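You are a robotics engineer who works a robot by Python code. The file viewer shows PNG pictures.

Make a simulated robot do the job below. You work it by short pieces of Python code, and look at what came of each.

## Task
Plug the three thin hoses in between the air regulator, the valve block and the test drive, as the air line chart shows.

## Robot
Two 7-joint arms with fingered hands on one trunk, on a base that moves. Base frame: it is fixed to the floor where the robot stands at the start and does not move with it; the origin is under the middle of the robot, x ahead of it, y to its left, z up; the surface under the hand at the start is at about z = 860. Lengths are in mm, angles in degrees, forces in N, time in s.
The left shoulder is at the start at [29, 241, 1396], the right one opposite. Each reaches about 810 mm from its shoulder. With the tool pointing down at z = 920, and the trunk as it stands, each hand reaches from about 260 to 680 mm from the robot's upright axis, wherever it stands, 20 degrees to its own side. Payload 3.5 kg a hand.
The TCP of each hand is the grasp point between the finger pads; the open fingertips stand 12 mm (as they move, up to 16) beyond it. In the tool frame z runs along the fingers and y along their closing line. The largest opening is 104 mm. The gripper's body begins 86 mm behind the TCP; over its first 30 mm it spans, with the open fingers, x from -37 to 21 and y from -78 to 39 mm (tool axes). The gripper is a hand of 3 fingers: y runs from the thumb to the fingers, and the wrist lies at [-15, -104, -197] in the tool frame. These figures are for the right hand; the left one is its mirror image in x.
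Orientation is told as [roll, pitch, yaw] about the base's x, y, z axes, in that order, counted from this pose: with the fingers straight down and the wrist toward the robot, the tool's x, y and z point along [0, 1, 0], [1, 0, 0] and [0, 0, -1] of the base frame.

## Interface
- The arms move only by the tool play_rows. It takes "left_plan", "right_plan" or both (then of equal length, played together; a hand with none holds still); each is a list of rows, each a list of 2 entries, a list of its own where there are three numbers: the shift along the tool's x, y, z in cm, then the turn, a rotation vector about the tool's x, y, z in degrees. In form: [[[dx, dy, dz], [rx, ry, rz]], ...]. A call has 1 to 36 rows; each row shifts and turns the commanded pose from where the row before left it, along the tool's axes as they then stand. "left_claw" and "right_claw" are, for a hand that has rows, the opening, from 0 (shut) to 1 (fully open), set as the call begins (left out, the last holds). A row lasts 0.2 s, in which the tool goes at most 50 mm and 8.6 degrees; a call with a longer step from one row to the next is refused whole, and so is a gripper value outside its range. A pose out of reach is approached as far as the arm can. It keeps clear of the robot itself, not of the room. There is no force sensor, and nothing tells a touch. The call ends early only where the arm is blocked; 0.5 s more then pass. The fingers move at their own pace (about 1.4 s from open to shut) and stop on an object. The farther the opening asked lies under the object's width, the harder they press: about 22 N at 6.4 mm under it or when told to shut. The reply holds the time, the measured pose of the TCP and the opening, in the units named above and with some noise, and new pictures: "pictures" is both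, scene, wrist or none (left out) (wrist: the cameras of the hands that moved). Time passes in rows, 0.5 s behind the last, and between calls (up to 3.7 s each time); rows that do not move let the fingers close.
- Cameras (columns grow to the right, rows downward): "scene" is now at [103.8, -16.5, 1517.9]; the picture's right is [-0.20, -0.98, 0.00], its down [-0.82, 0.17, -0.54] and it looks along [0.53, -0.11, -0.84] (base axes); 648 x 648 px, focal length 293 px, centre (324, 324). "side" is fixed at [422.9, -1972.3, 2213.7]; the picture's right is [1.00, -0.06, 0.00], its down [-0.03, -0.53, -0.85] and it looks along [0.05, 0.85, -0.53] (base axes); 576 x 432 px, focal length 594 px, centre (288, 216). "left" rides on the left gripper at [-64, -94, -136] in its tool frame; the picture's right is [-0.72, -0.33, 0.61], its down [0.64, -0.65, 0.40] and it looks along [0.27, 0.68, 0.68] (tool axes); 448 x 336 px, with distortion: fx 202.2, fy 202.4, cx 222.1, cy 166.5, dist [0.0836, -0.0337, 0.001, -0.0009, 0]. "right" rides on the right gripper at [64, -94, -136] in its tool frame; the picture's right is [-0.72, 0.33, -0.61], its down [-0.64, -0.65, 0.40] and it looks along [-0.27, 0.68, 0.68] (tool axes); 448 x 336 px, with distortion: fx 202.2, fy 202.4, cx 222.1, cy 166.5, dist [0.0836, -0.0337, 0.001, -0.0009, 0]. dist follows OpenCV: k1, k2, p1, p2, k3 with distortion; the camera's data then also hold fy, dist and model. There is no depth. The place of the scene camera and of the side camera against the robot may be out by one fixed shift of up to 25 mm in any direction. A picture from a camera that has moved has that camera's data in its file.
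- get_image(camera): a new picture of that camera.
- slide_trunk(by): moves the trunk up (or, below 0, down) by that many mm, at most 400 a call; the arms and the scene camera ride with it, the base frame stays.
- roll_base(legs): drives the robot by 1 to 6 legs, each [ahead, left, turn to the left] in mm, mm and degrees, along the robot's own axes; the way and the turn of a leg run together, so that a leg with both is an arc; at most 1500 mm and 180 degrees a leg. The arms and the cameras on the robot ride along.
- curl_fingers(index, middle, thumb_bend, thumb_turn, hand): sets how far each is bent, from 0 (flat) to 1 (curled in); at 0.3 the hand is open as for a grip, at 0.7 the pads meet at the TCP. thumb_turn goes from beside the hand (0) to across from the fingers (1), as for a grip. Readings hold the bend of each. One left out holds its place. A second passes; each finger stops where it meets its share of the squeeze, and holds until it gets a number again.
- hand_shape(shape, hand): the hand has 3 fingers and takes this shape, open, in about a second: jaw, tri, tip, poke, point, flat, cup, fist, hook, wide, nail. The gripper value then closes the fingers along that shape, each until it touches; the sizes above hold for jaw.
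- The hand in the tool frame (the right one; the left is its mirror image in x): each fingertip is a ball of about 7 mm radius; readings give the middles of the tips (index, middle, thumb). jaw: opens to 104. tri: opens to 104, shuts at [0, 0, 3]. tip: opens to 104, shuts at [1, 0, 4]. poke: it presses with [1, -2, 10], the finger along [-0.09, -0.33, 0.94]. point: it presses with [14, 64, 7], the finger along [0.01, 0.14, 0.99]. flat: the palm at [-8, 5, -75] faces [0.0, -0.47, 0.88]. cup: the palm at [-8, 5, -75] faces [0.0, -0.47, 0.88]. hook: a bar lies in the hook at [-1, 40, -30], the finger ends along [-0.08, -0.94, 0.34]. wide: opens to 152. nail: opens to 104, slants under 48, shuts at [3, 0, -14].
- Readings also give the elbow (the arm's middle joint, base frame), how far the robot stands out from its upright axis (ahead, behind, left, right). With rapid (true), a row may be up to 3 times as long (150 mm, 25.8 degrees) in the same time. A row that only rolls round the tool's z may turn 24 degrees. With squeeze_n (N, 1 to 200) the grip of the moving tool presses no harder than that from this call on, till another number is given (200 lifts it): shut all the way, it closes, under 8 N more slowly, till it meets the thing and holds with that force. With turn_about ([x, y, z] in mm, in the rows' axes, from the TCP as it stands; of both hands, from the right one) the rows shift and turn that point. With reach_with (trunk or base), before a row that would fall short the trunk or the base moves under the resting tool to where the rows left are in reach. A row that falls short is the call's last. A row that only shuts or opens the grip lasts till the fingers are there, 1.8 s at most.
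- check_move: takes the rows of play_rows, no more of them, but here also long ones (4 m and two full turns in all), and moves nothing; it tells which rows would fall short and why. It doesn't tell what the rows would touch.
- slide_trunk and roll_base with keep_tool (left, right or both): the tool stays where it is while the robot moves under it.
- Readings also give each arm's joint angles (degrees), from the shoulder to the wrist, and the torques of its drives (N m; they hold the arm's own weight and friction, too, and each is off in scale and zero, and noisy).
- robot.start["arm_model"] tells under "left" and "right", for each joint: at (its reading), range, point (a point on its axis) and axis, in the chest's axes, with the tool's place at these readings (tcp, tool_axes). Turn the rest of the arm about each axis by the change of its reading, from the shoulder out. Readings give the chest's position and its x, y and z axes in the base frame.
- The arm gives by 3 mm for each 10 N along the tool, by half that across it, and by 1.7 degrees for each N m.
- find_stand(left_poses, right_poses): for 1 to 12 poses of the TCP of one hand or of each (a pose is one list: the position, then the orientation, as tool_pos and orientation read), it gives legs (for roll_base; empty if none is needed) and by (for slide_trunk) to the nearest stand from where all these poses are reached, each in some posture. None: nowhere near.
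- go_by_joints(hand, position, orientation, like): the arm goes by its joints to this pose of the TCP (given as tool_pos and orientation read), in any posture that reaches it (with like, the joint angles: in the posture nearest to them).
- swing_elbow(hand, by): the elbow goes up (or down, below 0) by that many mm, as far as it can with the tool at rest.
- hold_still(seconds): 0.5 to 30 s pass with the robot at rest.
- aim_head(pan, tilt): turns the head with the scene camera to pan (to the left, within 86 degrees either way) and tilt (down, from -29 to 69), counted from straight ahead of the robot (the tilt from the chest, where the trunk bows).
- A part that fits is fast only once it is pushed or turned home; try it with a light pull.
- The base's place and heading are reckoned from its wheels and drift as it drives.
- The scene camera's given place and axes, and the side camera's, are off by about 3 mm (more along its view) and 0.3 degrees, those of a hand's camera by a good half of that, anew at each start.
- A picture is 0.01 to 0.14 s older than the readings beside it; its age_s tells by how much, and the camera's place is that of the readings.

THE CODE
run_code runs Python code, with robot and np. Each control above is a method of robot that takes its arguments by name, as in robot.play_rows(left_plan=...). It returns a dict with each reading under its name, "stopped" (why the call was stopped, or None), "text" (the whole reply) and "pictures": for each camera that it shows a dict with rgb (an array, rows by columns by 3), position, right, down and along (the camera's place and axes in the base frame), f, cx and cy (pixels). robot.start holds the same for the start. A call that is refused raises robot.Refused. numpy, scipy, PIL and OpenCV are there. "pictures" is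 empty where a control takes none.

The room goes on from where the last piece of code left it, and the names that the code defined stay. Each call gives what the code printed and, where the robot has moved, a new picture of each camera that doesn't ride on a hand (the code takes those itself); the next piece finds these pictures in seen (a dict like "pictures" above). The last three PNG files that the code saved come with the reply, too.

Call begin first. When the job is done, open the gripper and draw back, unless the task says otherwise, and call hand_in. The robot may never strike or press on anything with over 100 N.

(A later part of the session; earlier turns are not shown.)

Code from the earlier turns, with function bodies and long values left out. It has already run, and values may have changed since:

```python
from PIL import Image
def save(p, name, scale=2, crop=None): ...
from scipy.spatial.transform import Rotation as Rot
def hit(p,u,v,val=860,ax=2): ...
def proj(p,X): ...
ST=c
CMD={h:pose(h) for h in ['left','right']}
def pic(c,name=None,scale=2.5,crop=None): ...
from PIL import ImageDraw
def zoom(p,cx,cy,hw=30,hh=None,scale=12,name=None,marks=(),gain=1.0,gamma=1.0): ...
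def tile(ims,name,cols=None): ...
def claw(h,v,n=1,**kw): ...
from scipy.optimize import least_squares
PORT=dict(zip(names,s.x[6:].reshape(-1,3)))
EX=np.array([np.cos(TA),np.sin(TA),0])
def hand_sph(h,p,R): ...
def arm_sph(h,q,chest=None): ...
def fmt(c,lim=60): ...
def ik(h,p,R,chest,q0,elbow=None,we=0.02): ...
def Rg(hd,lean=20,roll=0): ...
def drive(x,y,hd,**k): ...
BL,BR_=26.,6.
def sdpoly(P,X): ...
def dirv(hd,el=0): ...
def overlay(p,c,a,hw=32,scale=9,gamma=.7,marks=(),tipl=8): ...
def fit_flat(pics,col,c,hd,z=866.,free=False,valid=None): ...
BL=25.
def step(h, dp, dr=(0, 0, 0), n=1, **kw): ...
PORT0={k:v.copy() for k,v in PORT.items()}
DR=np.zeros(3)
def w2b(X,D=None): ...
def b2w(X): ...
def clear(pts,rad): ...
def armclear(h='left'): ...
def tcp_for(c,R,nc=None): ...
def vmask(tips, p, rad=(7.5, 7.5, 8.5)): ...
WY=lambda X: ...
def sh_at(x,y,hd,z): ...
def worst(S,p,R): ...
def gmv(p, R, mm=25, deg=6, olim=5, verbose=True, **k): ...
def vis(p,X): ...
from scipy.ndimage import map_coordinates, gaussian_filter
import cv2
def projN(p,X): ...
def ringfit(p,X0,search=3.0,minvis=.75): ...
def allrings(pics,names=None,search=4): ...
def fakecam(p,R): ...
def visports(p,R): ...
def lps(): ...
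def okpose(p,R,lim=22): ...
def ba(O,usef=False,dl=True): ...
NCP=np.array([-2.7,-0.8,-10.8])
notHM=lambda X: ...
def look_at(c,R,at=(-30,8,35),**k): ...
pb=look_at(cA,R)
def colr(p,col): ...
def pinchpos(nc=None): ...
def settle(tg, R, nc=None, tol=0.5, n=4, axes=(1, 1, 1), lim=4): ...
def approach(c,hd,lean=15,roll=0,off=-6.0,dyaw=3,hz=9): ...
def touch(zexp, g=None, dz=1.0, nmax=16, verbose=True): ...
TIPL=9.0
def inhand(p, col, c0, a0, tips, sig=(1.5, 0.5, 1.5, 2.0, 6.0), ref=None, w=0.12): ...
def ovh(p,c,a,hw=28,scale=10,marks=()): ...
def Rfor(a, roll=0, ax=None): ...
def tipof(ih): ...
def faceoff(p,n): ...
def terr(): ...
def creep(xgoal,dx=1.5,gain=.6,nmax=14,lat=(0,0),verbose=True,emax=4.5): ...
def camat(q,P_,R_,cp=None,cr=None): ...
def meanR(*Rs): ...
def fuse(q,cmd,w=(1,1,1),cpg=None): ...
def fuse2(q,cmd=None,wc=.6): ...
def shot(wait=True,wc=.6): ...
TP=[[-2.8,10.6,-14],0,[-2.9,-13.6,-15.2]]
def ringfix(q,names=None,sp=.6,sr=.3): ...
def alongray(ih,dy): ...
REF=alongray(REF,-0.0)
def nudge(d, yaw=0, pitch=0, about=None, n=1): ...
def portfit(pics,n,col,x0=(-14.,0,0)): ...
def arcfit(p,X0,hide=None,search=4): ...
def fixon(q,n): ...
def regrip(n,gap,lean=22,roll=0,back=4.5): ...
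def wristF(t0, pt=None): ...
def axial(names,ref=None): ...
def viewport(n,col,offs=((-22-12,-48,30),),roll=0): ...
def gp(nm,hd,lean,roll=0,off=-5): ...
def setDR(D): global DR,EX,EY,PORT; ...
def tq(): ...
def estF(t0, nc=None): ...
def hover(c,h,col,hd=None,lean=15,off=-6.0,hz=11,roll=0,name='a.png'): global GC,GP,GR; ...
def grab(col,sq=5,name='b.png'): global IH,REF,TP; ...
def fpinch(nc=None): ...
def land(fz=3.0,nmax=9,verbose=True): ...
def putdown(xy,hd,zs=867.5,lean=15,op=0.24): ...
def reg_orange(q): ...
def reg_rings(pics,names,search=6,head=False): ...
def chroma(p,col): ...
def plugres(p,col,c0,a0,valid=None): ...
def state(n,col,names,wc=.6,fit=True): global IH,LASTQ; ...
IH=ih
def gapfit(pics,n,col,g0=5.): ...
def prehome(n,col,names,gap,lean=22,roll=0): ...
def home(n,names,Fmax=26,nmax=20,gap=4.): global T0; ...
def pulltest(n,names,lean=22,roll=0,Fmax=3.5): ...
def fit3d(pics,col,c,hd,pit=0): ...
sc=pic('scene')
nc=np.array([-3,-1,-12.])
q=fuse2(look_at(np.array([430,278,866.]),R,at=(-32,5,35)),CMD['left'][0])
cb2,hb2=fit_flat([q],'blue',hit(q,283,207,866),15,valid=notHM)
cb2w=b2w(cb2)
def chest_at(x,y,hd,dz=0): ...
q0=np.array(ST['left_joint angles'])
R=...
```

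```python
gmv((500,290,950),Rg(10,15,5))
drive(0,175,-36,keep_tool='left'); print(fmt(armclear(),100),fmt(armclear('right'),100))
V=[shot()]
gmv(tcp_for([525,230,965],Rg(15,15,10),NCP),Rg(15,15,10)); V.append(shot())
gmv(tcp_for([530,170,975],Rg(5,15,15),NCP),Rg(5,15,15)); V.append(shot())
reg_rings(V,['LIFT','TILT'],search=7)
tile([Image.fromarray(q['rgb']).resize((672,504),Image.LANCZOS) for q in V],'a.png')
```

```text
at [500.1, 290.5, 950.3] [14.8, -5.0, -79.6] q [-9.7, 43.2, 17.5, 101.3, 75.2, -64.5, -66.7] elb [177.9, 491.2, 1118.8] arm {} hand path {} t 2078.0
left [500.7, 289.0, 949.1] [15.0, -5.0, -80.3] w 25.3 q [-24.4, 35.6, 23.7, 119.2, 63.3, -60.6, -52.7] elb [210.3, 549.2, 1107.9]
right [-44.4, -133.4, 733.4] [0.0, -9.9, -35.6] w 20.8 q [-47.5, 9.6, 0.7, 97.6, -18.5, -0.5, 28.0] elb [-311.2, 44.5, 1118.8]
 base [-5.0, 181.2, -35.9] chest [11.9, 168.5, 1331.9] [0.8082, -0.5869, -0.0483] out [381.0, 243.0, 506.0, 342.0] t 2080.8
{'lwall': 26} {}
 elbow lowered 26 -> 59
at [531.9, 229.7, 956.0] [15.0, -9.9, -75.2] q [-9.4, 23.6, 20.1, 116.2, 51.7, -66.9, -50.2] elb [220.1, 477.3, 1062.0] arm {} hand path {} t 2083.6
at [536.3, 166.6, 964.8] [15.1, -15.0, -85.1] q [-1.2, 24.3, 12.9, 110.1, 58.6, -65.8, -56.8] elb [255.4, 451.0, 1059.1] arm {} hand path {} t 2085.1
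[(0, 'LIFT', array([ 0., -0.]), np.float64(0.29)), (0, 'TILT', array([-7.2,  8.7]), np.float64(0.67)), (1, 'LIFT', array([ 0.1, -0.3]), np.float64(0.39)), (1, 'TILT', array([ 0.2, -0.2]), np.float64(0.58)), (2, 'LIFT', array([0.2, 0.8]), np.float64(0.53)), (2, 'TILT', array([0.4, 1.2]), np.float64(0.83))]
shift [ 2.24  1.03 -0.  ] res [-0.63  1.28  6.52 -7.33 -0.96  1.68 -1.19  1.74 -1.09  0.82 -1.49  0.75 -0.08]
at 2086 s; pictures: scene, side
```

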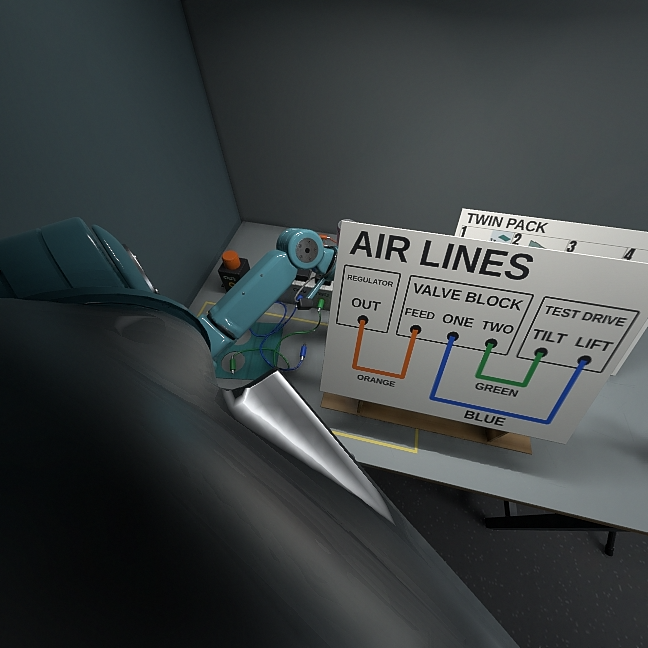

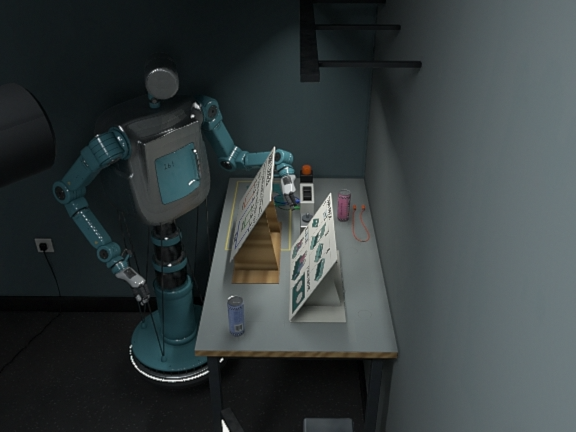

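```python
def reg_rings(pics,names,search=5,head=False):
    O=allrings(pics,names,search); print([(i,n,(uv-proj(p,PORT[n])).round(1),float(round(s,2))) for i,n,p,uv,s in O])
    D0=DR.copy(); Xm=np.mean([PORT0[o[1]] for o in O],0)
    def mk(x):
        D=D0+[0,0,x[2]]; return D+np.r_[(w2b(Xm,D0)-w2b(Xm,D))[:2]+x[:2],0]
    s=least_squares(lambda x:np.r_[np.concatenate([np.array(proj(p,w2b(PORT0[n],mk(x))))-uv for i,n,p,uv,s in O]),x[2]*(1 if head else 30)],np.zeros(3),loss='cauchy',f_scale=1.)
    setDR(mk(s.x)); print('shift',s.x,'res',s.fun); return O
setDR(DR-[2.24,1.03,0])
R=Rg(0,15,15)
gmv(tcp_for([530,125,985],R,NCP),R); V.append(shot())
gmv(tcp_for([528,100,925],R,NCP),R,mm=15); V.append(shot())
gmv(tcp_for([526,100,900],R,NCP),R,mm=15); V.append(shot())
O=reg_rings(V[1:],['LIFT','TILT'])
tile([Image.fromarray(q['rgb']).resize((672,504),Image.LANCZOS) for q in V[2:]],'a.png',2)
```

```text
at [536.1, 121.3, 974.0] [15.1, -14.9, -89.8] q [6.1, 23.0, 7.0, 107.1, 56.8, -68.3, -56.5] elb [276.1, 422.2, 1059.7] arm {'chart': 28} hand path {'chart': 25} t 2086.5
at [533.6, 97.3, 916.4] [15.1, -15.0, -89.8] q [6.3, 19.1, 2.6, 97.1, 55.3, -59.8, -63.7] elb [261.5, 406.0, 1049.6] arm {'chart': 25} hand path {'chart': 26, 'sign2': 40, 'drive': 23} t 2089.3
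at [530.4, 97.1, 890.7] [15.1, -15.0, -89.8] q [5.6, 17.5, 2.7, 93.0, 56.1, -57.1, -68.5] elb [258.5, 402.7, 1047.3] arm {'chart': 26} hand path {'chart': 20, 'sign2': 32, 'drive': 21} t 2090.8
[(0, 'LIFT', array([ 0.1, -0.3]), 0.39), (0, 'TILT', array([ 0.2, -0.2]), 0.58), (1, 'LIFT', array([0.2, 0.8]), 0.53), (1, 'TILT', array([0.4, 1.2]), 0.83), (2, 'LIFT', array([0.7, 0.8]), 0.69), (2, 'TILT', array([1.1, 1.2]), 1.04), (3, 'TILT', array([1.1, 1.9]), 1.58), (4, 'TILT', array([ 1.2, -0.1]), 1.66)]
shift [-0.68  1.22  0.  ] res [ 0.28  0.59  0.22  0.72  0.35 -0.41  0.28 -0.48 -0.01 -0.2  -0.02 -0.16 -0.25 -0.29 -0.63  1.79  0.01]
at 2091 s; pictures: scene, side, a.png
```

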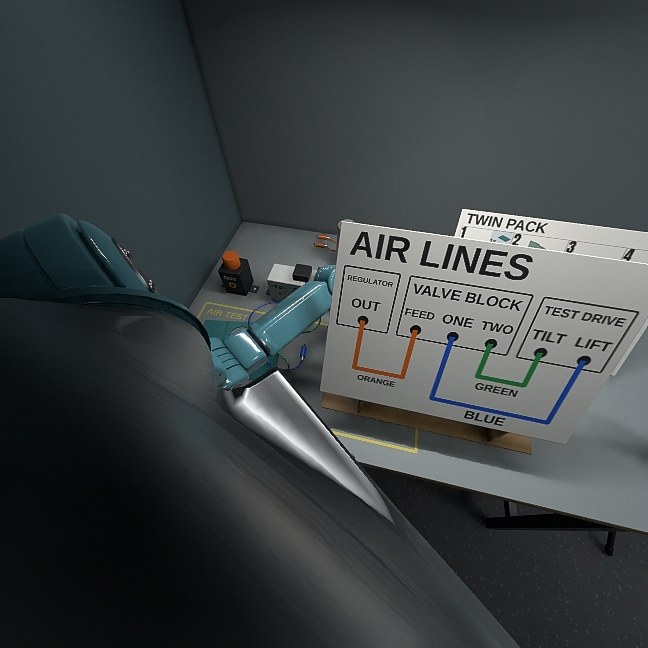

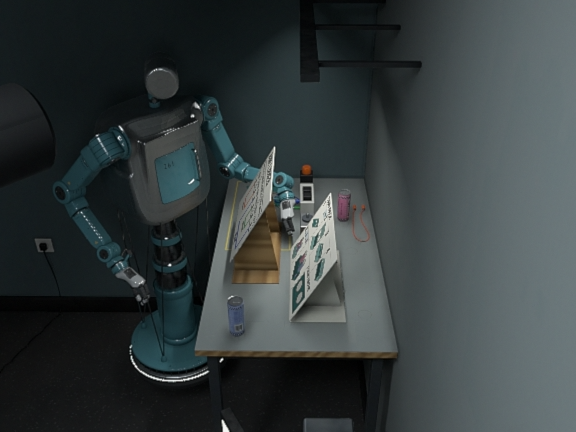

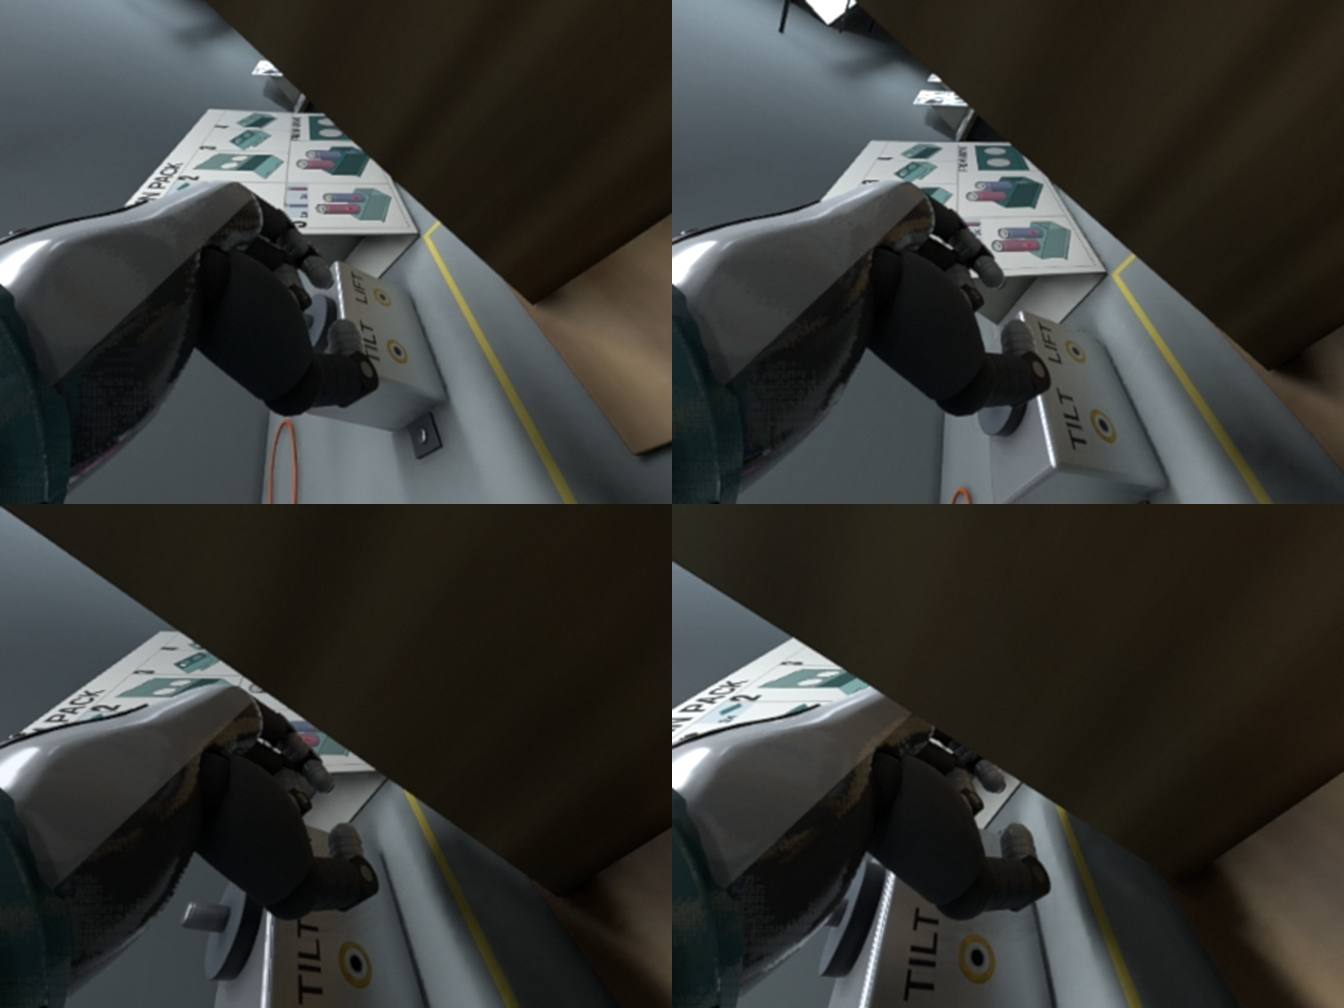

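```python
R=Rg(0,15,15)
def outof_lift(z=940):
    p,R=CMD['left']; gmv(tcp_for([530,p[1]+3,z],R,NCP),R,verbose=False); gmv(tcp_for([530,200,z+10],R,NCP),R,verbose=False); gmv(tcp_for([500,270,z+10],Rg(5,15,5),NCP),Rg(5,15,5))
outof_lift()
claw('left',0.22)
hover(w2b(cb2w),hb2,'blue',off=-6.5)
```

```text
at [506.2, 268.0, 941.6] [15.3, -5.1, -85.2] q [-16.3, 29.2, 22.7, 115.8, 61.7, -68.7, -60.8] elb [212.8, 509.2, 1078.2] arm {} hand path {'drive': 39} t 2095.6
at [427.9, 294.9, 867.9] [15.2, -0.1, -79.0] q [-31.2, 18.1, 20.4, 120.2, 48.9, -58.1, -62.0] elb [120.7, 515.0, 1082.7] arm {} hand path {'table': 25} t 2099.8
plug [445.11 296.62 866.  ] -59.3 pinch->goal [ 19.81   6.53 -11.17] cmd-P [ 0.16 -1.24 -0.19]
at 2100 s; pictures: scene, side, a.png
```

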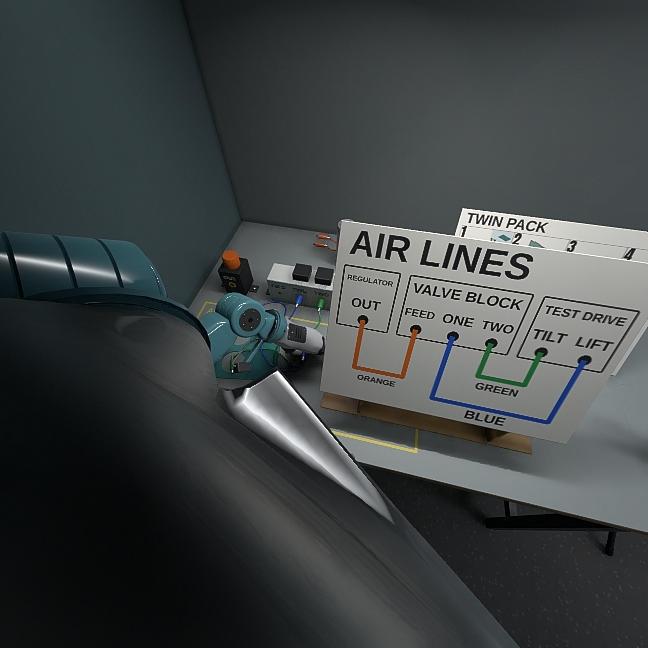

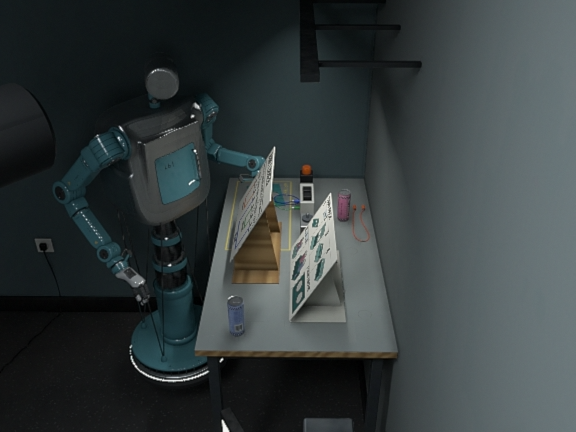

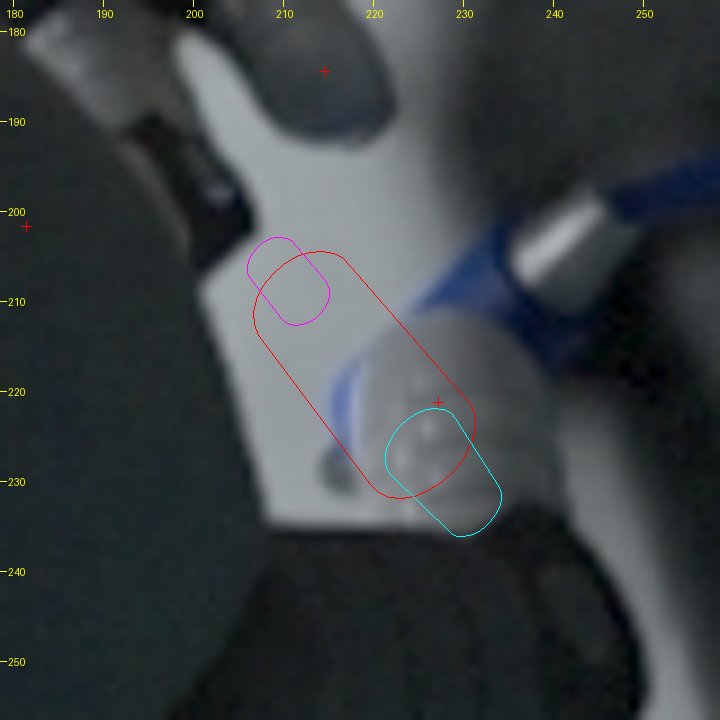

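```python
c0=w2b(cb2w)+[0,6,0]
step('left',[0,0,25],n=3)
q=fuse2(look_at(c0,Rg(10,15),at=(-32,5,35)),CMD['left'][0])
cb2,hb2=fit_flat([q],'blue',c0,hb2,valid=notHM); print(cb2,hb2,cb2-w2b(cb2w)); overlay(q,cb2,dirv(hb2),hw=35,scale=8,gamma=.55).save('b.png')
if np.linalg.norm(cb2-c0)<8: hover(cb2,hb2,'blue',off=-6.5)
```

```text
[428.56 302.04 866.  ] 8.544094601933518 [-0.06  6.71  0.  ]
at [427.7, 303.6, 868.4] [15.1, -0.2, -78.5] q [-32.0, 18.1, 21.6, 120.3, 49.9, -58.0, -62.5] elb [114.3, 516.9, 1082.4] arm {} hand path {'table': 25} t 2104.9
plug [431.38 302.17 866.  ] 4.1 pinch->goal [  3.4   -1.08 -12.12] cmd-P [ 0.6  -1.69 -1.14]
at 2105 s; pictures: scene, side, b.png, a.png
```

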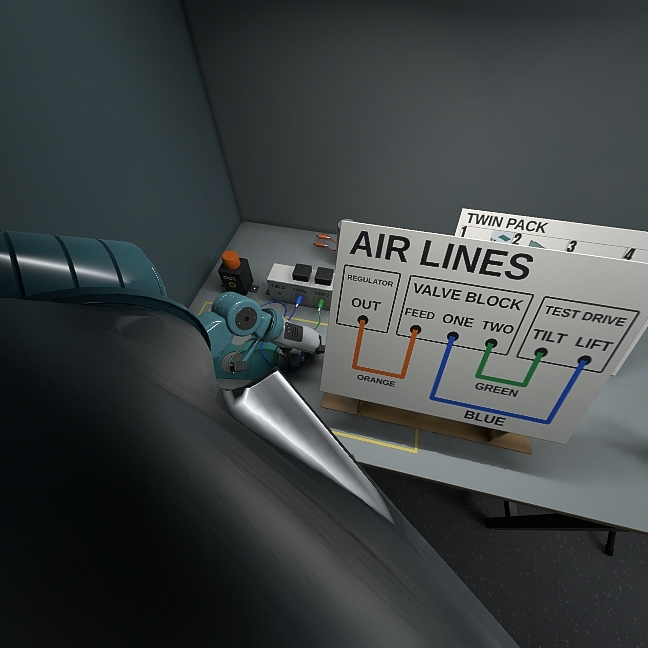

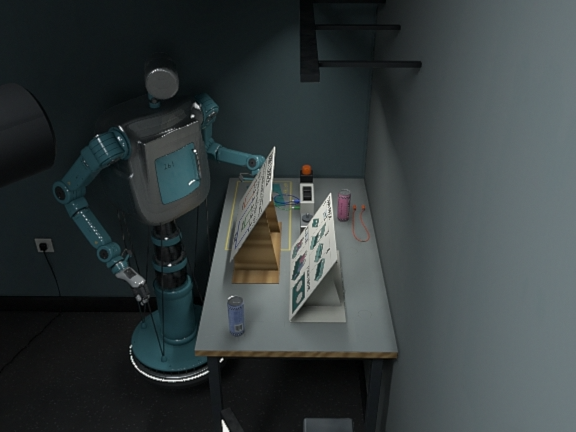

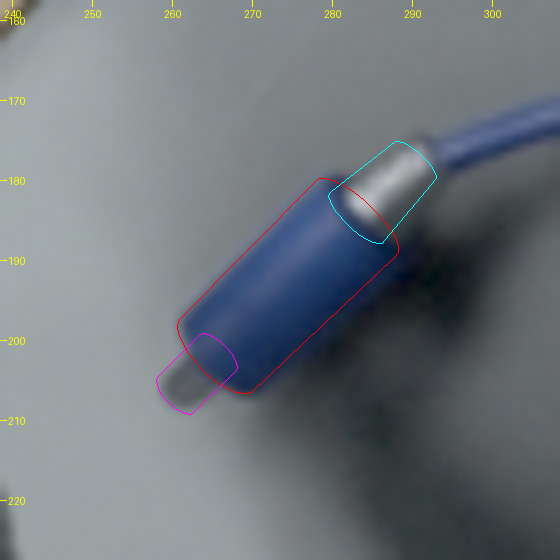

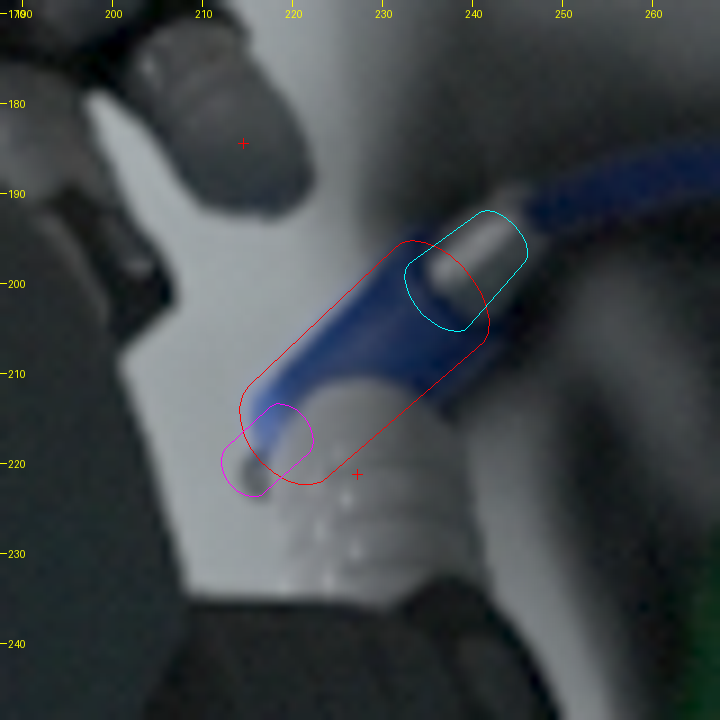

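```python
GP=GP+[-2.4,-0.2,0]; GC=(cb2,hb2)
ok=land(); print(ok)
if ok: grab('blue')
```

```text
dz 0.5 pinch [423.85 300.28 867.19] F [-1.07 -0.15 -2.1 ]
   dz -0.5 pinch [423.79 299.87 867.75] F [-0.59 -0.13 -2.63]
   dz -1.5 pinch [423.49 300.27 866.79] F [ 0.04 -0.76 -5.22]
True
closed w 13.3 in hand (array([ 1.89,  4.02, -9.23]), array([0.93, 0.25, 0.26])) tips [-3.3, 12.7, -15.3] [-2.3, -12.7, -16.2]
lifted w 8.7 (array([ 2.28,  3.38, -6.89]), array([0.96, 0.2 , 0.21]), array([ 0.06, -0.39,  2.6 , -2.97, -2.96]))
at 2111 s; pictures: scene, side, b.png
```

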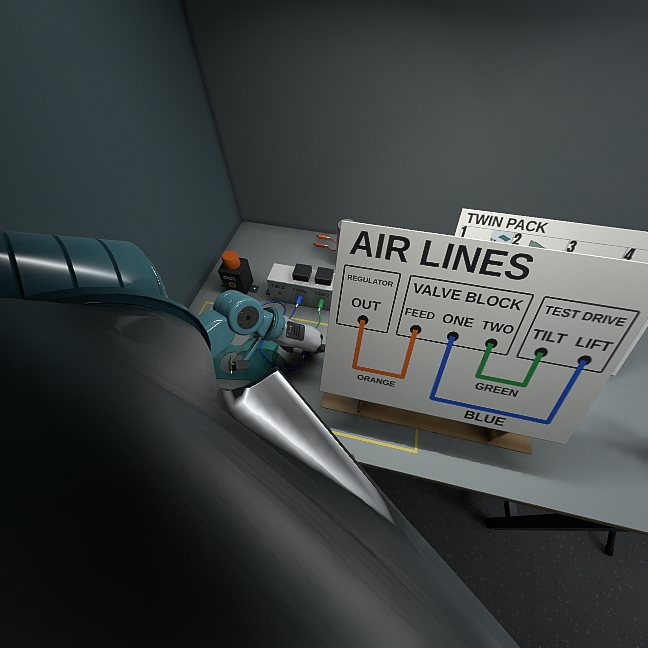

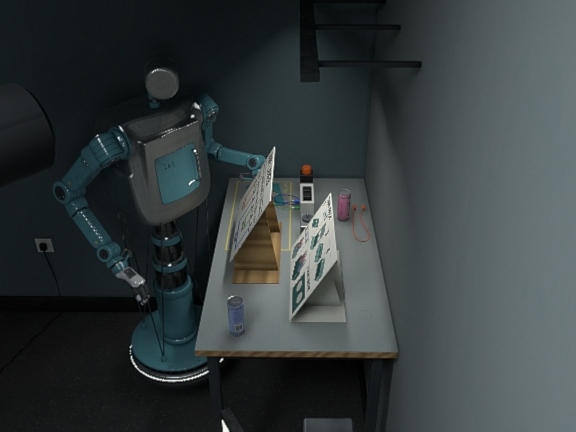

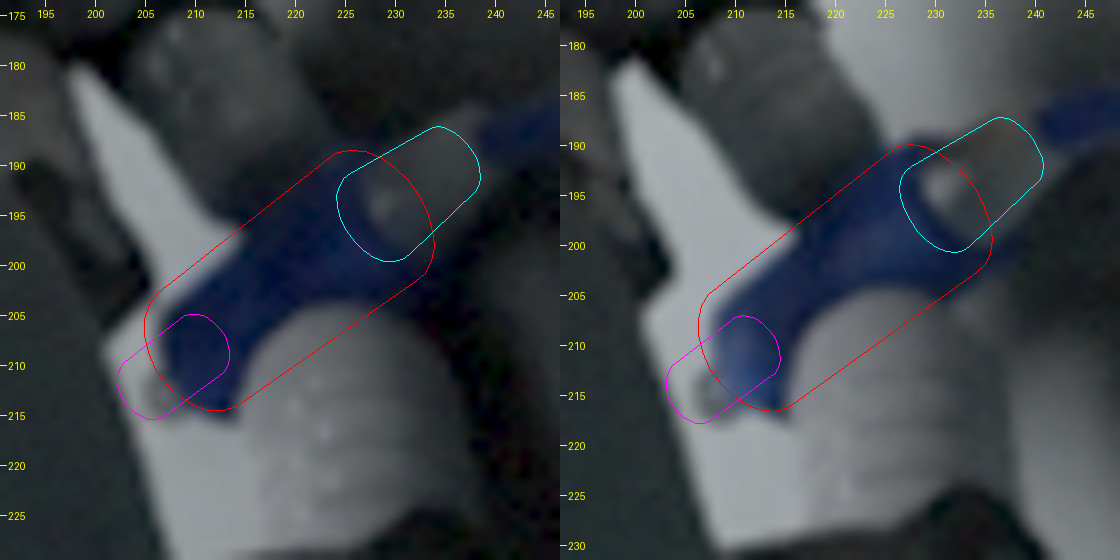

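```python
DIM=dict(L=25.,r=6.,tl=8.5,tr=2.7,fl=9.5,f0=4.2,f1=3.0)
_th=np.linspace(0,2*np.pi,28,endpoint=False)
def part_hull(p,c,a,rings):
    u=np.cross(a,[0.1,0.2,1.]); u/=np.linalg.norm(u); v=np.cross(a,u); Cc=np.outer(np.cos(_th),u)+np.outer(np.sin(_th),v)
    X=np.vstack([c+s*a+r*Cc for s,r in rings]); U=proj(p,X).astype(np.float32); return U[cv2.convexHull(U,returnPoints=False).ravel()].astype(float)
def parts(p,c,a,D):
    h=D['L']/2
    return [part_hull(p,c,a,[(-h,D['r']),(h,D['r'])]),part_hull(p,c,a,[(h,D['tr']),(h+D['tl']-1.6,D['tr']),(h+D['tl'],D['tr']*.45)]),part_hull(p,c,a,[(-h,D['f0']),(-h-D['fl'],D['f1'])])]
def edges(p,c,a,D,valid,rng=2.5):
    I=np.sqrt(p['rgb'].astype(float)+4); H=parts(p,c,a,D); E=[]; t=np.arange(-rng-.5,rng+.51,.25); he=np.array(proj(p,c-a*(D['L']/2+D['fl']+1)))
    for k,P_ in enumerate(H):
        Q=np.vstack([P_,P_[:1]]); s=np.r_[0,np.cumsum(np.linalg.norm(np.diff(Q,axis=0),axis=1))]; ss=np.arange(0,s[-1],1.)
        f=lambda z:np.c_[np.interp(z%s[-1],s,Q[:,0]),np.interp(z%s[-1],s,Q[:,1])]
        X=f(ss); T=f(ss+.7)-f(ss-.7); N=np.c_[T[:,1],-T[:,0]]; N/=np.linalg.norm(N,axis=1)[:,None]
        N*=np.sign(((X-P_.mean(0))*N).sum(1))[:,None]
        ok=valid(X)&valid(X+1.5*N)&(np.linalg.norm(X-he,axis=1)>3.5)
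        for j,P2 in enumerate(H):
            if j!=k: ok&=sdpoly(P2,X)>1.2
        for x,n in zip(X[ok],N[ok]):
            S=x+np.outer(t,n); V_=np.stack([map_coordinates(I[...,ch],[S[:,1],S[:,0]],order=1) for ch in range(3)],1)
            g=np.linalg.norm(V_[4:]-V_[:-4],axis=1); tt=t[2:-2]; g2=g*np.exp(-(tt/(1.4*rng))**2); i=g2.argmax()
            if 0<i<len(tt)-1 and g[i]>.35:
                lo_,hi_=max(i-4,0),min(i+5,len(tt)); w=np.clip(g[lo_:hi_]-.6*g[i],0,None); E.append((k,*(x+n*(w@tt[lo_:hi_])/w.sum()),min(g[i],2.)/2))
    return np.array(E)
def eres(p,c,a,D,E):
    H=parts(p,c,a,D); return np.concatenate([sdpoly(H[k],E[E[:,0]==k][:,1:3])*E[E[:,0]==k][:,3] for k in range(3) if (E[:,0]==k).any()])
def eshow(p,c,a,E=None,hw=28,scale=10,gamma=.5,marks=()):
    m=proj(p,c); x0,y0=int(round(m[0]-hw)),int(round(m[1]-hw)); im=zoom(p,m[0],m[1],hw,scale=scale,gamma=gamma,marks=marks); d=ImageDraw.Draw(im)
    for P_,col in zip(parts(p,c,a,DIM),('red','magenta','cyan')): d.line([tuple((q-[x0,y0]+.5)*scale) for q in np.vstack([P_,P_[:1]])],fill=col)
    if E is not None:
        for e in E: u=(e[1:3]-[x0,y0]+.5)*scale; d.ellipse([u[0]-1.5,u[1]-1.5,u[0]+1.5,u[1]+1.5],fill='yellow')
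    return im
CL=[(fuse2(pb),np.array([455.7,427.3,867.5]),-13.),(q,np.r_[cb2[:2],867.5],hb2)]
keys=list(DIM); ims=[]
for p_,c,h in CL:
    x=np.r_[c[:2],h,[DIM[k] for k in keys]]
    for it in range(4):
        E=edges(p_,np.r_[x[:2],c[2]],dirv(x[2]),dict(zip(keys,x[3:])),notHM)
        x=least_squares(lambda x:np.r_[eres(p_,np.r_[x[:2],c[2]],dirv(x[2]),dict(zip(keys,x[3:])),E),.3*(x[3:]-[DIM[k] for k in keys])],x,loss='soft_l1',f_scale=.25,diff_step=None,x_scale=1.,jac=lambda x,f=None:np.column_stack([(np.r_[eres(p_,np.r_[(x+d)[:2],c[2]],dirv((x+d)[2]),dict(zip(keys,(x+d)[3:])),E),.3*((x+d)[3:]-[DIM[k] for k in keys])]-np.r_[eres(p_,np.r_[x[:2],c[2]],dirv(x[2]),dict(zip(keys,x[3:])),E),.3*(x[3:]-[DIM[k] for k in keys])])/.05 for d in .05*np.eye(len(x))])).x
    print(x); ims.append(eshow(p_,np.r_[x[:2],c[2]],dirv(x[2]),E))
tile(ims,'a.png')
```

```text
[454.61 428.36 -14.75  25.43   6.42   9.85   2.78   9.44   3.85   2.48]
[427.8  302.65   9.97  25.15   5.52   8.61   2.52   9.4    2.     0.76]
at 2111 s; pictures: a.png
```

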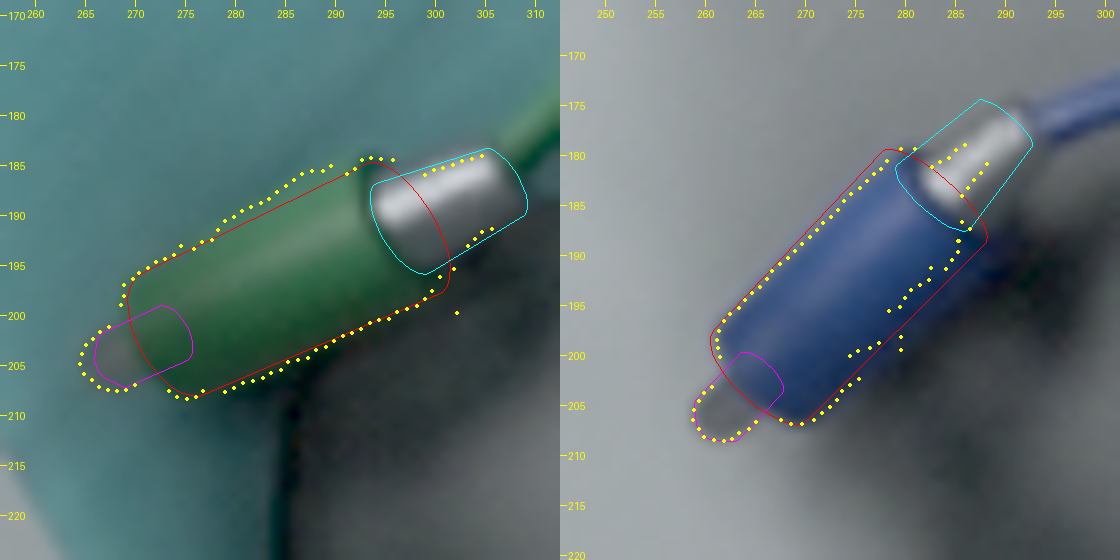

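```python
import inspect
names=[k for k,v in globals().items() if callable(v) and getattr(v,'__module__',None) in (None,'__main__',globals().get('__name__')) and not k.startswith('_')]
out=[]
for k in names:
    try: out.append(k+str(inspect.signature(globals()[k])))
    except Exception as ex: out.append(k)
print('; '.join(out))
print(REF,IH,TP)
print(DIM)
```

```text
save(p, name, scale=2, crop=None); camR(p); Kd(p); ray(p, u, v); hit(p, u, v, val=860, ax=2); proj(p, X); tri(obs); h25(p, u, v); ori2R(o); R2ori(R); upd(x); pose(h); show(h=None); fk(h, q, chest=None); mkrows(p, R, wps, mm=25, deg=6); asR(o); sync(h); mv(h, *wps, mm=25, deg=6, claw=None, quiet=False, **kw); chk(h, *wps); pic(c, name=None, scale=2.5, crop=None); zoom(p, cx, cy, hw=30, hh=None, scale=12, name=None, marks=(), gain=1.0, gamma=1.0); tile(ims, name, cols=None); rect(p, O, U, V, ur, vr, s=6, grid=10, gain=1.0, gamma=1.0, marks=()); top(p, z, xr, yr, **k); claw(h, v, n=1, **kw); blob(p, u, v, r=3.0, search=3); corr(p, d); H(p, u, v); chest_at(x, y, hd, dz=0); boxpts(c, dx, dy, z0, z1); seg_pts(a, b, n); quad_pts(a, b, c, d, step=8); box_surf(P); clear(pts, rad); hand_sph(h, p, R); arm_sph(h, q, chest=None); body_sph(chest); fmt(c, lim=60); nowclear(h='left'); ik(h, p, R, chest, q0, elbow=None, we=0.02); Rins(roll=0, yaw=-94.05); swivel_sols(h, p, R, chest, angs=(0, 20, 40, 60, 80, 100), q0=None); evalp(name, p, R, stand, angs=(20, 50, 80), h='left'); mount(p, pp, RR); campose(h, p, R); rel(p, o); curchest(); sphdist(A, B); full_hand(h, p, R); lookposes(h, target, campos, px=(140, 140)); lp(name=None, scale=2.5); interp(a, b, n=12); Rg(hd, lean=20, roll=0); drive(x, y, hd, **k); circ(c, a, r, n=24); hull2(p, c, a, s0, s1, r0, r1); sdpoly(P, X); colr(p, col); dirv(hd, el=0); overlay(p, c, a, hw=32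, scale=9, gamma=0.7, marks=(), tipl=8); plugres(p, col, c0, a0, valid=None); fit_flat(pics, col, c, hd, z=866.0, free=False, valid=None); step(h, dp, dr=(0, 0, 0), n=1, **kw); perr(h, p, R); fine(h, p, R, tol=0.35, n=6, gain=0.9, verbose=True); rep(h='left'); relz(p, o); safe_mv(h, *wps, lim=25, **k); rp(name=None); ports_in(p, ns, guess=None, r=3); w2b(X, D=None); b2w(X); clear0(pts, rad); register(obs); armclear(h='left'); gmv(p, R, mm=25, deg=6, olim=5, verbose=True, **k); Rpress(yaw); zc(q, c, h_, s_); card_fit(p, z=861.5); touchdown(h='left', dz=1.0, nmax=14, thr=1.3); card_move(c, hd, c2, hd2, lift=3.5); Rpu(hd, dip=0); gbj(h, p, R, like); shoulder(h='left'); floorpose(hd, dip, ext=575, out=20); ext(p, R); card_pts(); teal(p); card_track(p, T, wins=(7, 4, 2.5, 2)); to_tool(T, tp); from_tool(T, tp); card_now(p=None, say=True); rect_arr(p, z, xr, yr, s); speck(p); align_floor(p, ref, region=((0, 330), (-420, -60))); greenc(p); hose_point(pics, X, t); cardR(hd, slope, roll=0); tip_pose(tip, hd, slope, roll=0, ct=None); dipby(deg); wfromT(T, v, floor=0.0, t=3.0); corner_pose(tip, hd, slope, roll=0, w=None, ct=None); corner(T); cgo(tip, hd, slope, roll=0, mm=5, deg=2, hold=0.4, say=True); outline(T); view(p, T, c, hw=55, hh=42, scale=6, gamma=0.6); survey(poses, xr=(40, 230), yr=(-370, -90), s=3); fn(h, p, R, like); minslope(tip, hd, roll=0, lim=580); cpath(pts, mm=4, deg=2, hold=0.5, say=True, sl=None, roll=0); tv(p, T, xr=(120, 280), yr=(-400, -200), s=4, z=3); lowpose(xy, z, hd, sl, roll); probe(xy, hd, sl, roll, zs=(8, 2, -4, -9), z0=30); depth(p, T, say=True); saw(x0, x1, y, n, amp=12, z=-2, hd=8, mm=12, roll=-3); msl(q, lim=580, roll=0); lift(pts, mm=8, lo=-30); hosecheck(p, T); tiltpose(dp, pitch, roll, p0=array([  30.79, -184.32,  306.3 ]), R0=array([[ 0.36,  0.41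,  0.83],
       [-0.92,  0.05,  0.38],
       [ 0.11, -0.91,  0.4 ]]), hd=-6); cross_line(s, a, b, W=157.4); look(extra=None); smove(tg, vmax=16, deg=2); rl(sl); cp2(tip, hd, lo); pegshot(); loopcentre(p, xr, yr); peg_pose(tip, hd, slope, a=23); Rr(beta, dip, rho); extr(p, R); both(p, T, L); liftp(pts, mm=7); skel(p, xr, yr, step=14); chk2(*w, h='left'); peg(pts, mm=6, hold=0.5, a=23); heights(p, r, xr, yr, step=12); stand_search(path, ths, hosepts, rmin=338, xr=(-800, -200), yr=(-400, 250)); ride(P, new); hz(p, r, pts); cchk(pts, roll=0); saw2(a, b, n, amp, hd, sl, z=-3, mm=10, roll=0); look2(p, T, L, xr=(60, -100), yr=(-420, -560)); walk(a, b, n, h0, h1, z=-1, mm=14, deg=3); trace(p, r, X0, t0, n, step=8); seat(L, p, T); curve3(a, ca, b, cb, zr=(0, 400)); f(h, dp, dr=(0, 0, 0), n=1, **kw); card_d(X, T); digits(w); mark(im, p, c, hw, hh, scale, P_, col); hl(name='a.png', extra=()); card_pose(G, uh, z, slope=0, ct=None); portpix(p, name, uv=None, w=5); cmv(h, *W, **k); jpath(h, q1, q0=None, n=14); home(n, names, Fmax=26, nmax=20, gap=4.0); bf(q, base=None); rstep(q, R, lim=22, mm=12); Rh(d, dip=20); drivechk(x, y, hd, n=8); tcp_for(c, R, nc=None); tipsw(h='left'); down_to(zmin, dz=1.0, nmax=12, h='left'); vmask(tips, p, rad=(7.5, 7.5, 8.5)); WY(X); sh_at(x, y, hd, z); worst(S, p, R); vis(p, X); projN(p, X); ringfit(p, X0, search=3.0, minvis=0.75); allrings(pics, names=None, search=4); fakecam(p, R); visports(p, R); lps(); okpose(p, R, lim=22); ba(O, usef=False, dl=True); notHM(X); look_at(c, R, at=(-30, 8, 35), **k); pinchpos(nc=None); settle(tg, R, nc=None, tol=0.5, n=4, axes=(1, 1, 1), lim=4); approach(c, hd, lean=15, roll=0, off=-6.0, dyaw=3, hz=9); touch(zexp, g=None, dz=1.0, nmax=16, verbose=True); inhand(p, col, c0, a0, tips, sig=(1.5, 0.5, 1.5, 2.0, 6.0), ref=None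, w=0.12); ovh(p, c, a, hw=28, scale=10, marks=()); Rfor(a, roll=0, ax=None); tipof(ih); faceoff(p, n); terr(); creep(xgoal, dx=1.5, gain=0.6, nmax=14, lat=(0, 0), verbose=True, emax=4.5); camat(q, P_, R_, cp=None, cr=None); F(c, a, L=25.0, r=6.0); meanR(*Rs); fuse(q, cmd, w=(1, 1, 1), cpg=None); fuse2(q, cmd=None, wc=0.6); shot(wait=True, wc=0.6); ringfix(q, names=None, sp=0.6, sr=0.3); alongray(ih, dy); state(n, col, names, wc=0.6, fit=True); nudge(d, yaw=0, pitch=0, about=None, n=1); portfit(pics, n, col, x0=(-14.0, 0, 0)); arcfit(p, X0, hide=None, search=4); fixon(q, n); regrip(n, gap, lean=22, roll=0, back=4.5); wristF(t0, pt=None); axial(names, ref=None); viewport(n, col, offs=((-34, -48, 30),), roll=0); pulltest(n, names, lean=22, roll=0, Fmax=3.5); gp(nm, hd, lean, roll=0, off=-5); setDR(D); tq(); estF(t0, nc=None); hover(c, h, col, hd=None, lean=15, off=-6.0, hz=11, roll=0, name='a.png'); land(fz=3.0, nmax=9, verbose=True); grab(col, sq=5, name='b.png'); fpinch(nc=None); putdown(xy, hd, zs=867.5, lean=15, op=0.24); reg_orange(q); reg_rings(pics, names, search=5, head=False); chroma(p, col); gapfit(pics, n, col, g0=5.0); prehome(n, col, names, gap, lean=22, roll=0); fit3d(pics, col, c, hd, pit=0); outof_lift(z=940); part_hull(p, c, a, rings); parts(p, c, a, D); edges(p, c, a, D, valid, rng=2.5); eres(p, c, a, D, E); eshow(p, c, a, E=None, hw=28, scale=10, gamma=0.5, marks=())
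(array([ 1.89,  4.02, -9.23]), array([0.93, 0.25, 0.26])) (array([ 2.28,  3.38, -6.89]), array([0.96, 0.2 , 0.21]), array([ 0.06, -0.39,  2.6 , -2.97, -2.96])) [[-3.6, 10.7, -13.2], [8.3, -3.2, -54.2], [-2.0, -14.3, -14.1]]
{'L': 25.0, 'r': 6.0, 'tl': 8.5, 'tr': 2.7, 'fl': 9.5, 'f0': 4.2, 'f1': 3.0}
at 2111 s; pictures: none, as the robot has not moved
```

```python
print(BL,BR_,TIPL)
q=shot(); Qa=q
save(q,'a.png',scale=2.5)
zoom(q,225,200,36,scale=12,gamma=.55).save('b.png')
```

```text
25.0 6.0 9.0
at 2112 s; pictures: scene, side, a.png, b.png
```

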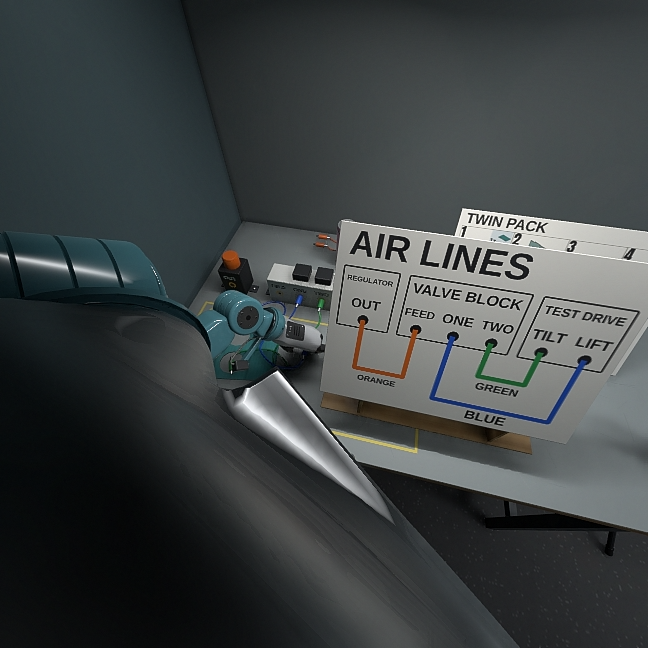

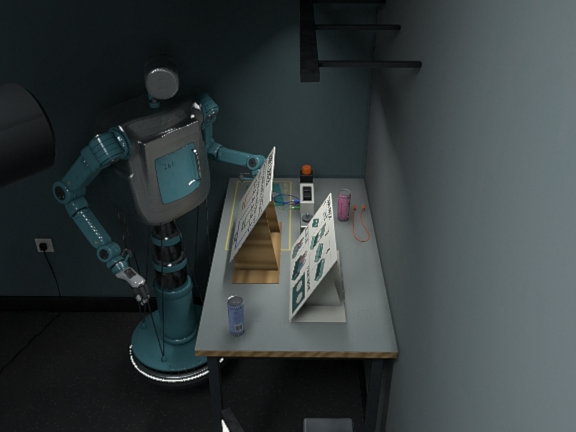

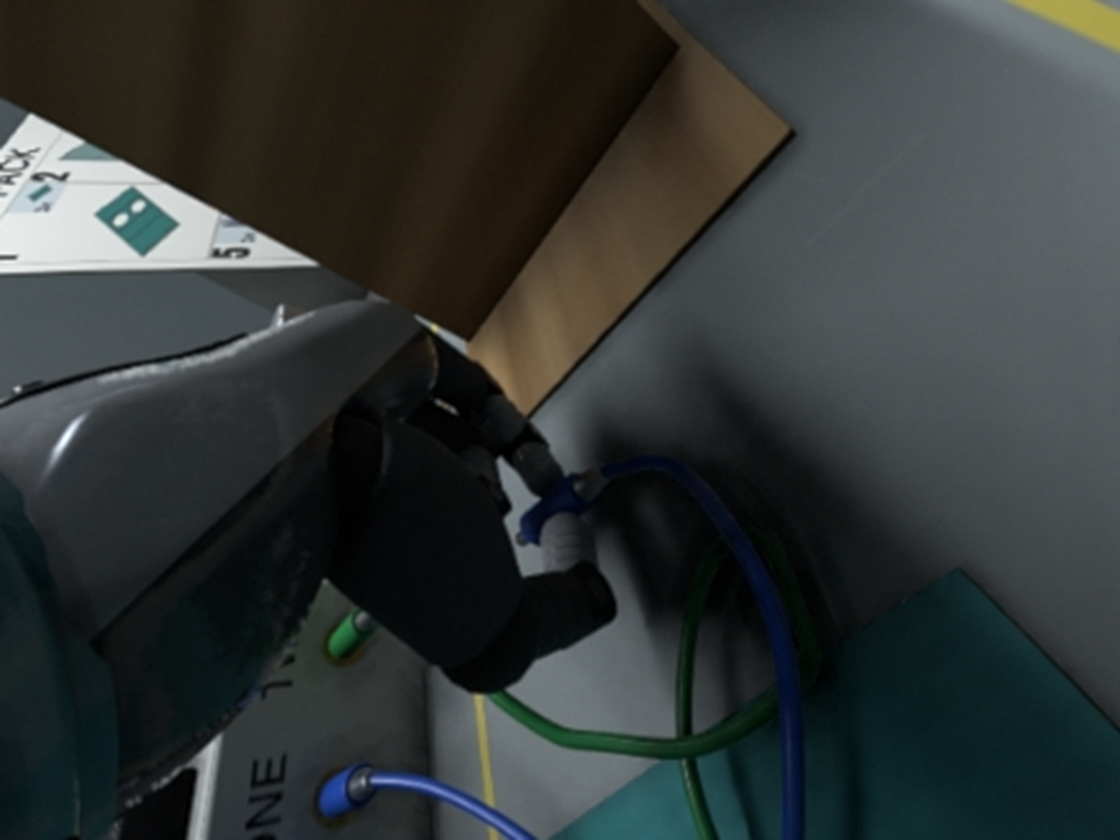

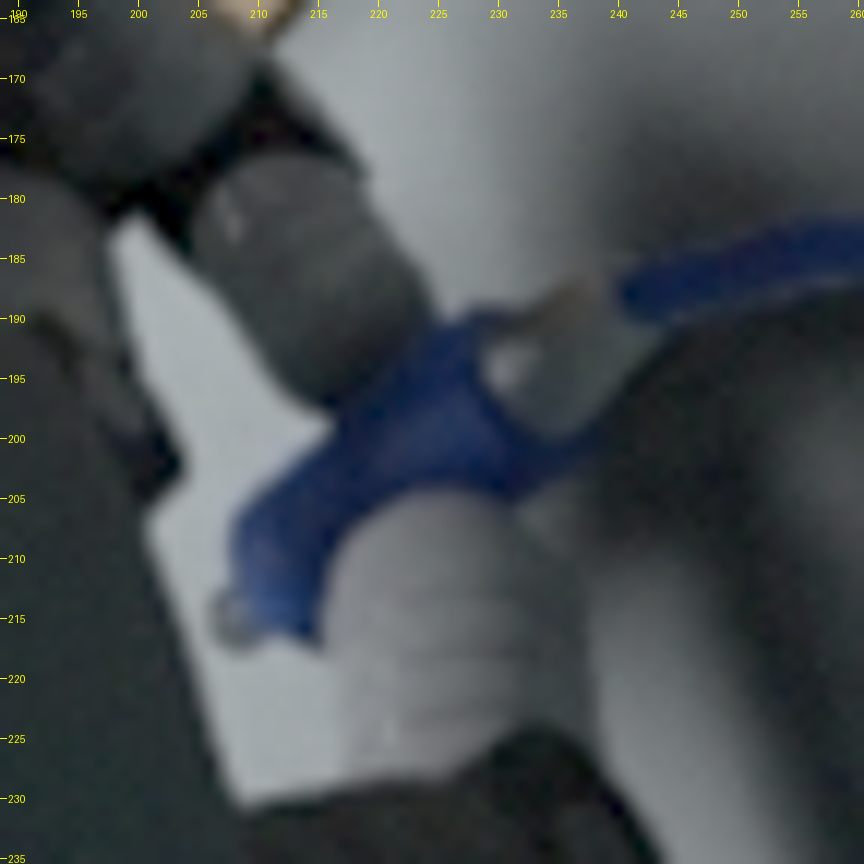

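```python
TP=ST['left_fingertips']; print(TP, ST['left_gripper_width'])
def mkih(x):
    # x: axial offset of centre from the pinch, y, z of the axis at the pinch, yaw, pitch (tool frame)
    a=np.array([np.cos(np.radians(x[4]))*np.cos(np.radians(x[3])),np.cos(np.radians(x[4]))*np.sin(np.radians(x[3])),np.sin(np.radians(x[4]))])
    return np.array([NCP[0],x[1],x[2]])+x[0]*a,a
def efit(q,x0,tips,sy=.6,pr=None,D=DIM,extra=(),w=(1,1,.3),sp=(30,3,10,10)):
    P_,R_=q['tool']; vm=vmask(tips,q); x=np.array(x0,float); pr=x.copy() if pr is None else pr
    for rng in (2.5,1.8,1.3):
        c,a=mkih(x); E=edges(q,P_+R_@c,R_@a,D,vm,rng); E[:,3]*=np.array(w)[E[:,0].astype(int)]
        def f(x):
            c,a=mkih(x); r=[eres(q,P_+R_@c,R_@a,D,E),[(x[1]-NCP[1])/sy*.5,(x[0]-pr[0])/sp[0],(x[2]-pr[2])/sp[1]*.5,(x[3]-pr[3])/sp[2]*.5,(x[4]-pr[4])/sp[3]*.5]]
            for s,uv,ww in extra: r.append(ww*(np.array(proj(q,P_+R_@(c+s*a)))-uv))
            return np.concatenate(r)
        s=least_squares(f,x,loss='soft_l1',f_scale=.3); x=s.x
    J=s.jac; sd=np.sqrt(np.diag(np.linalg.inv(J.T@J)))*.4
    return x,E,sd,s.cost
ims=[]
for x0 in ([5,-.8,-10.8,10,15],[4,-.8,-9,5,10]):
    x,E,sd,cost=efit(Qa,x0,TP); c,a=mkih(x); P_,R_=Qa['tool']; print(x,sd,cost,c,a)
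    ims.append(eshow(Qa,P_+R_@c,R_@a,E,hw=26,scale=12))
tile(ims,'a.png')
```

```text
[[-3.6, 10.7, -13.2], [8.3, -3.2, -54.2], [-2.0, -14.3, -14.1]] 8.7
[  5.    -0.8  -10.92  10.    15.  ] [12.    0.48  2.41  8.    8.  ] 1.4771915642988502 [ 2.06  0.04 -9.63] [0.95 0.17 0.26]
[ 4.  -0.8 -9.   5.  10. ] [12.    0.48  2.4   8.    8.  ] 2.5280166719362978 [ 1.22 -0.46 -8.31] [0.98 0.09 0.17]
at 2112 s; pictures: a.png
```

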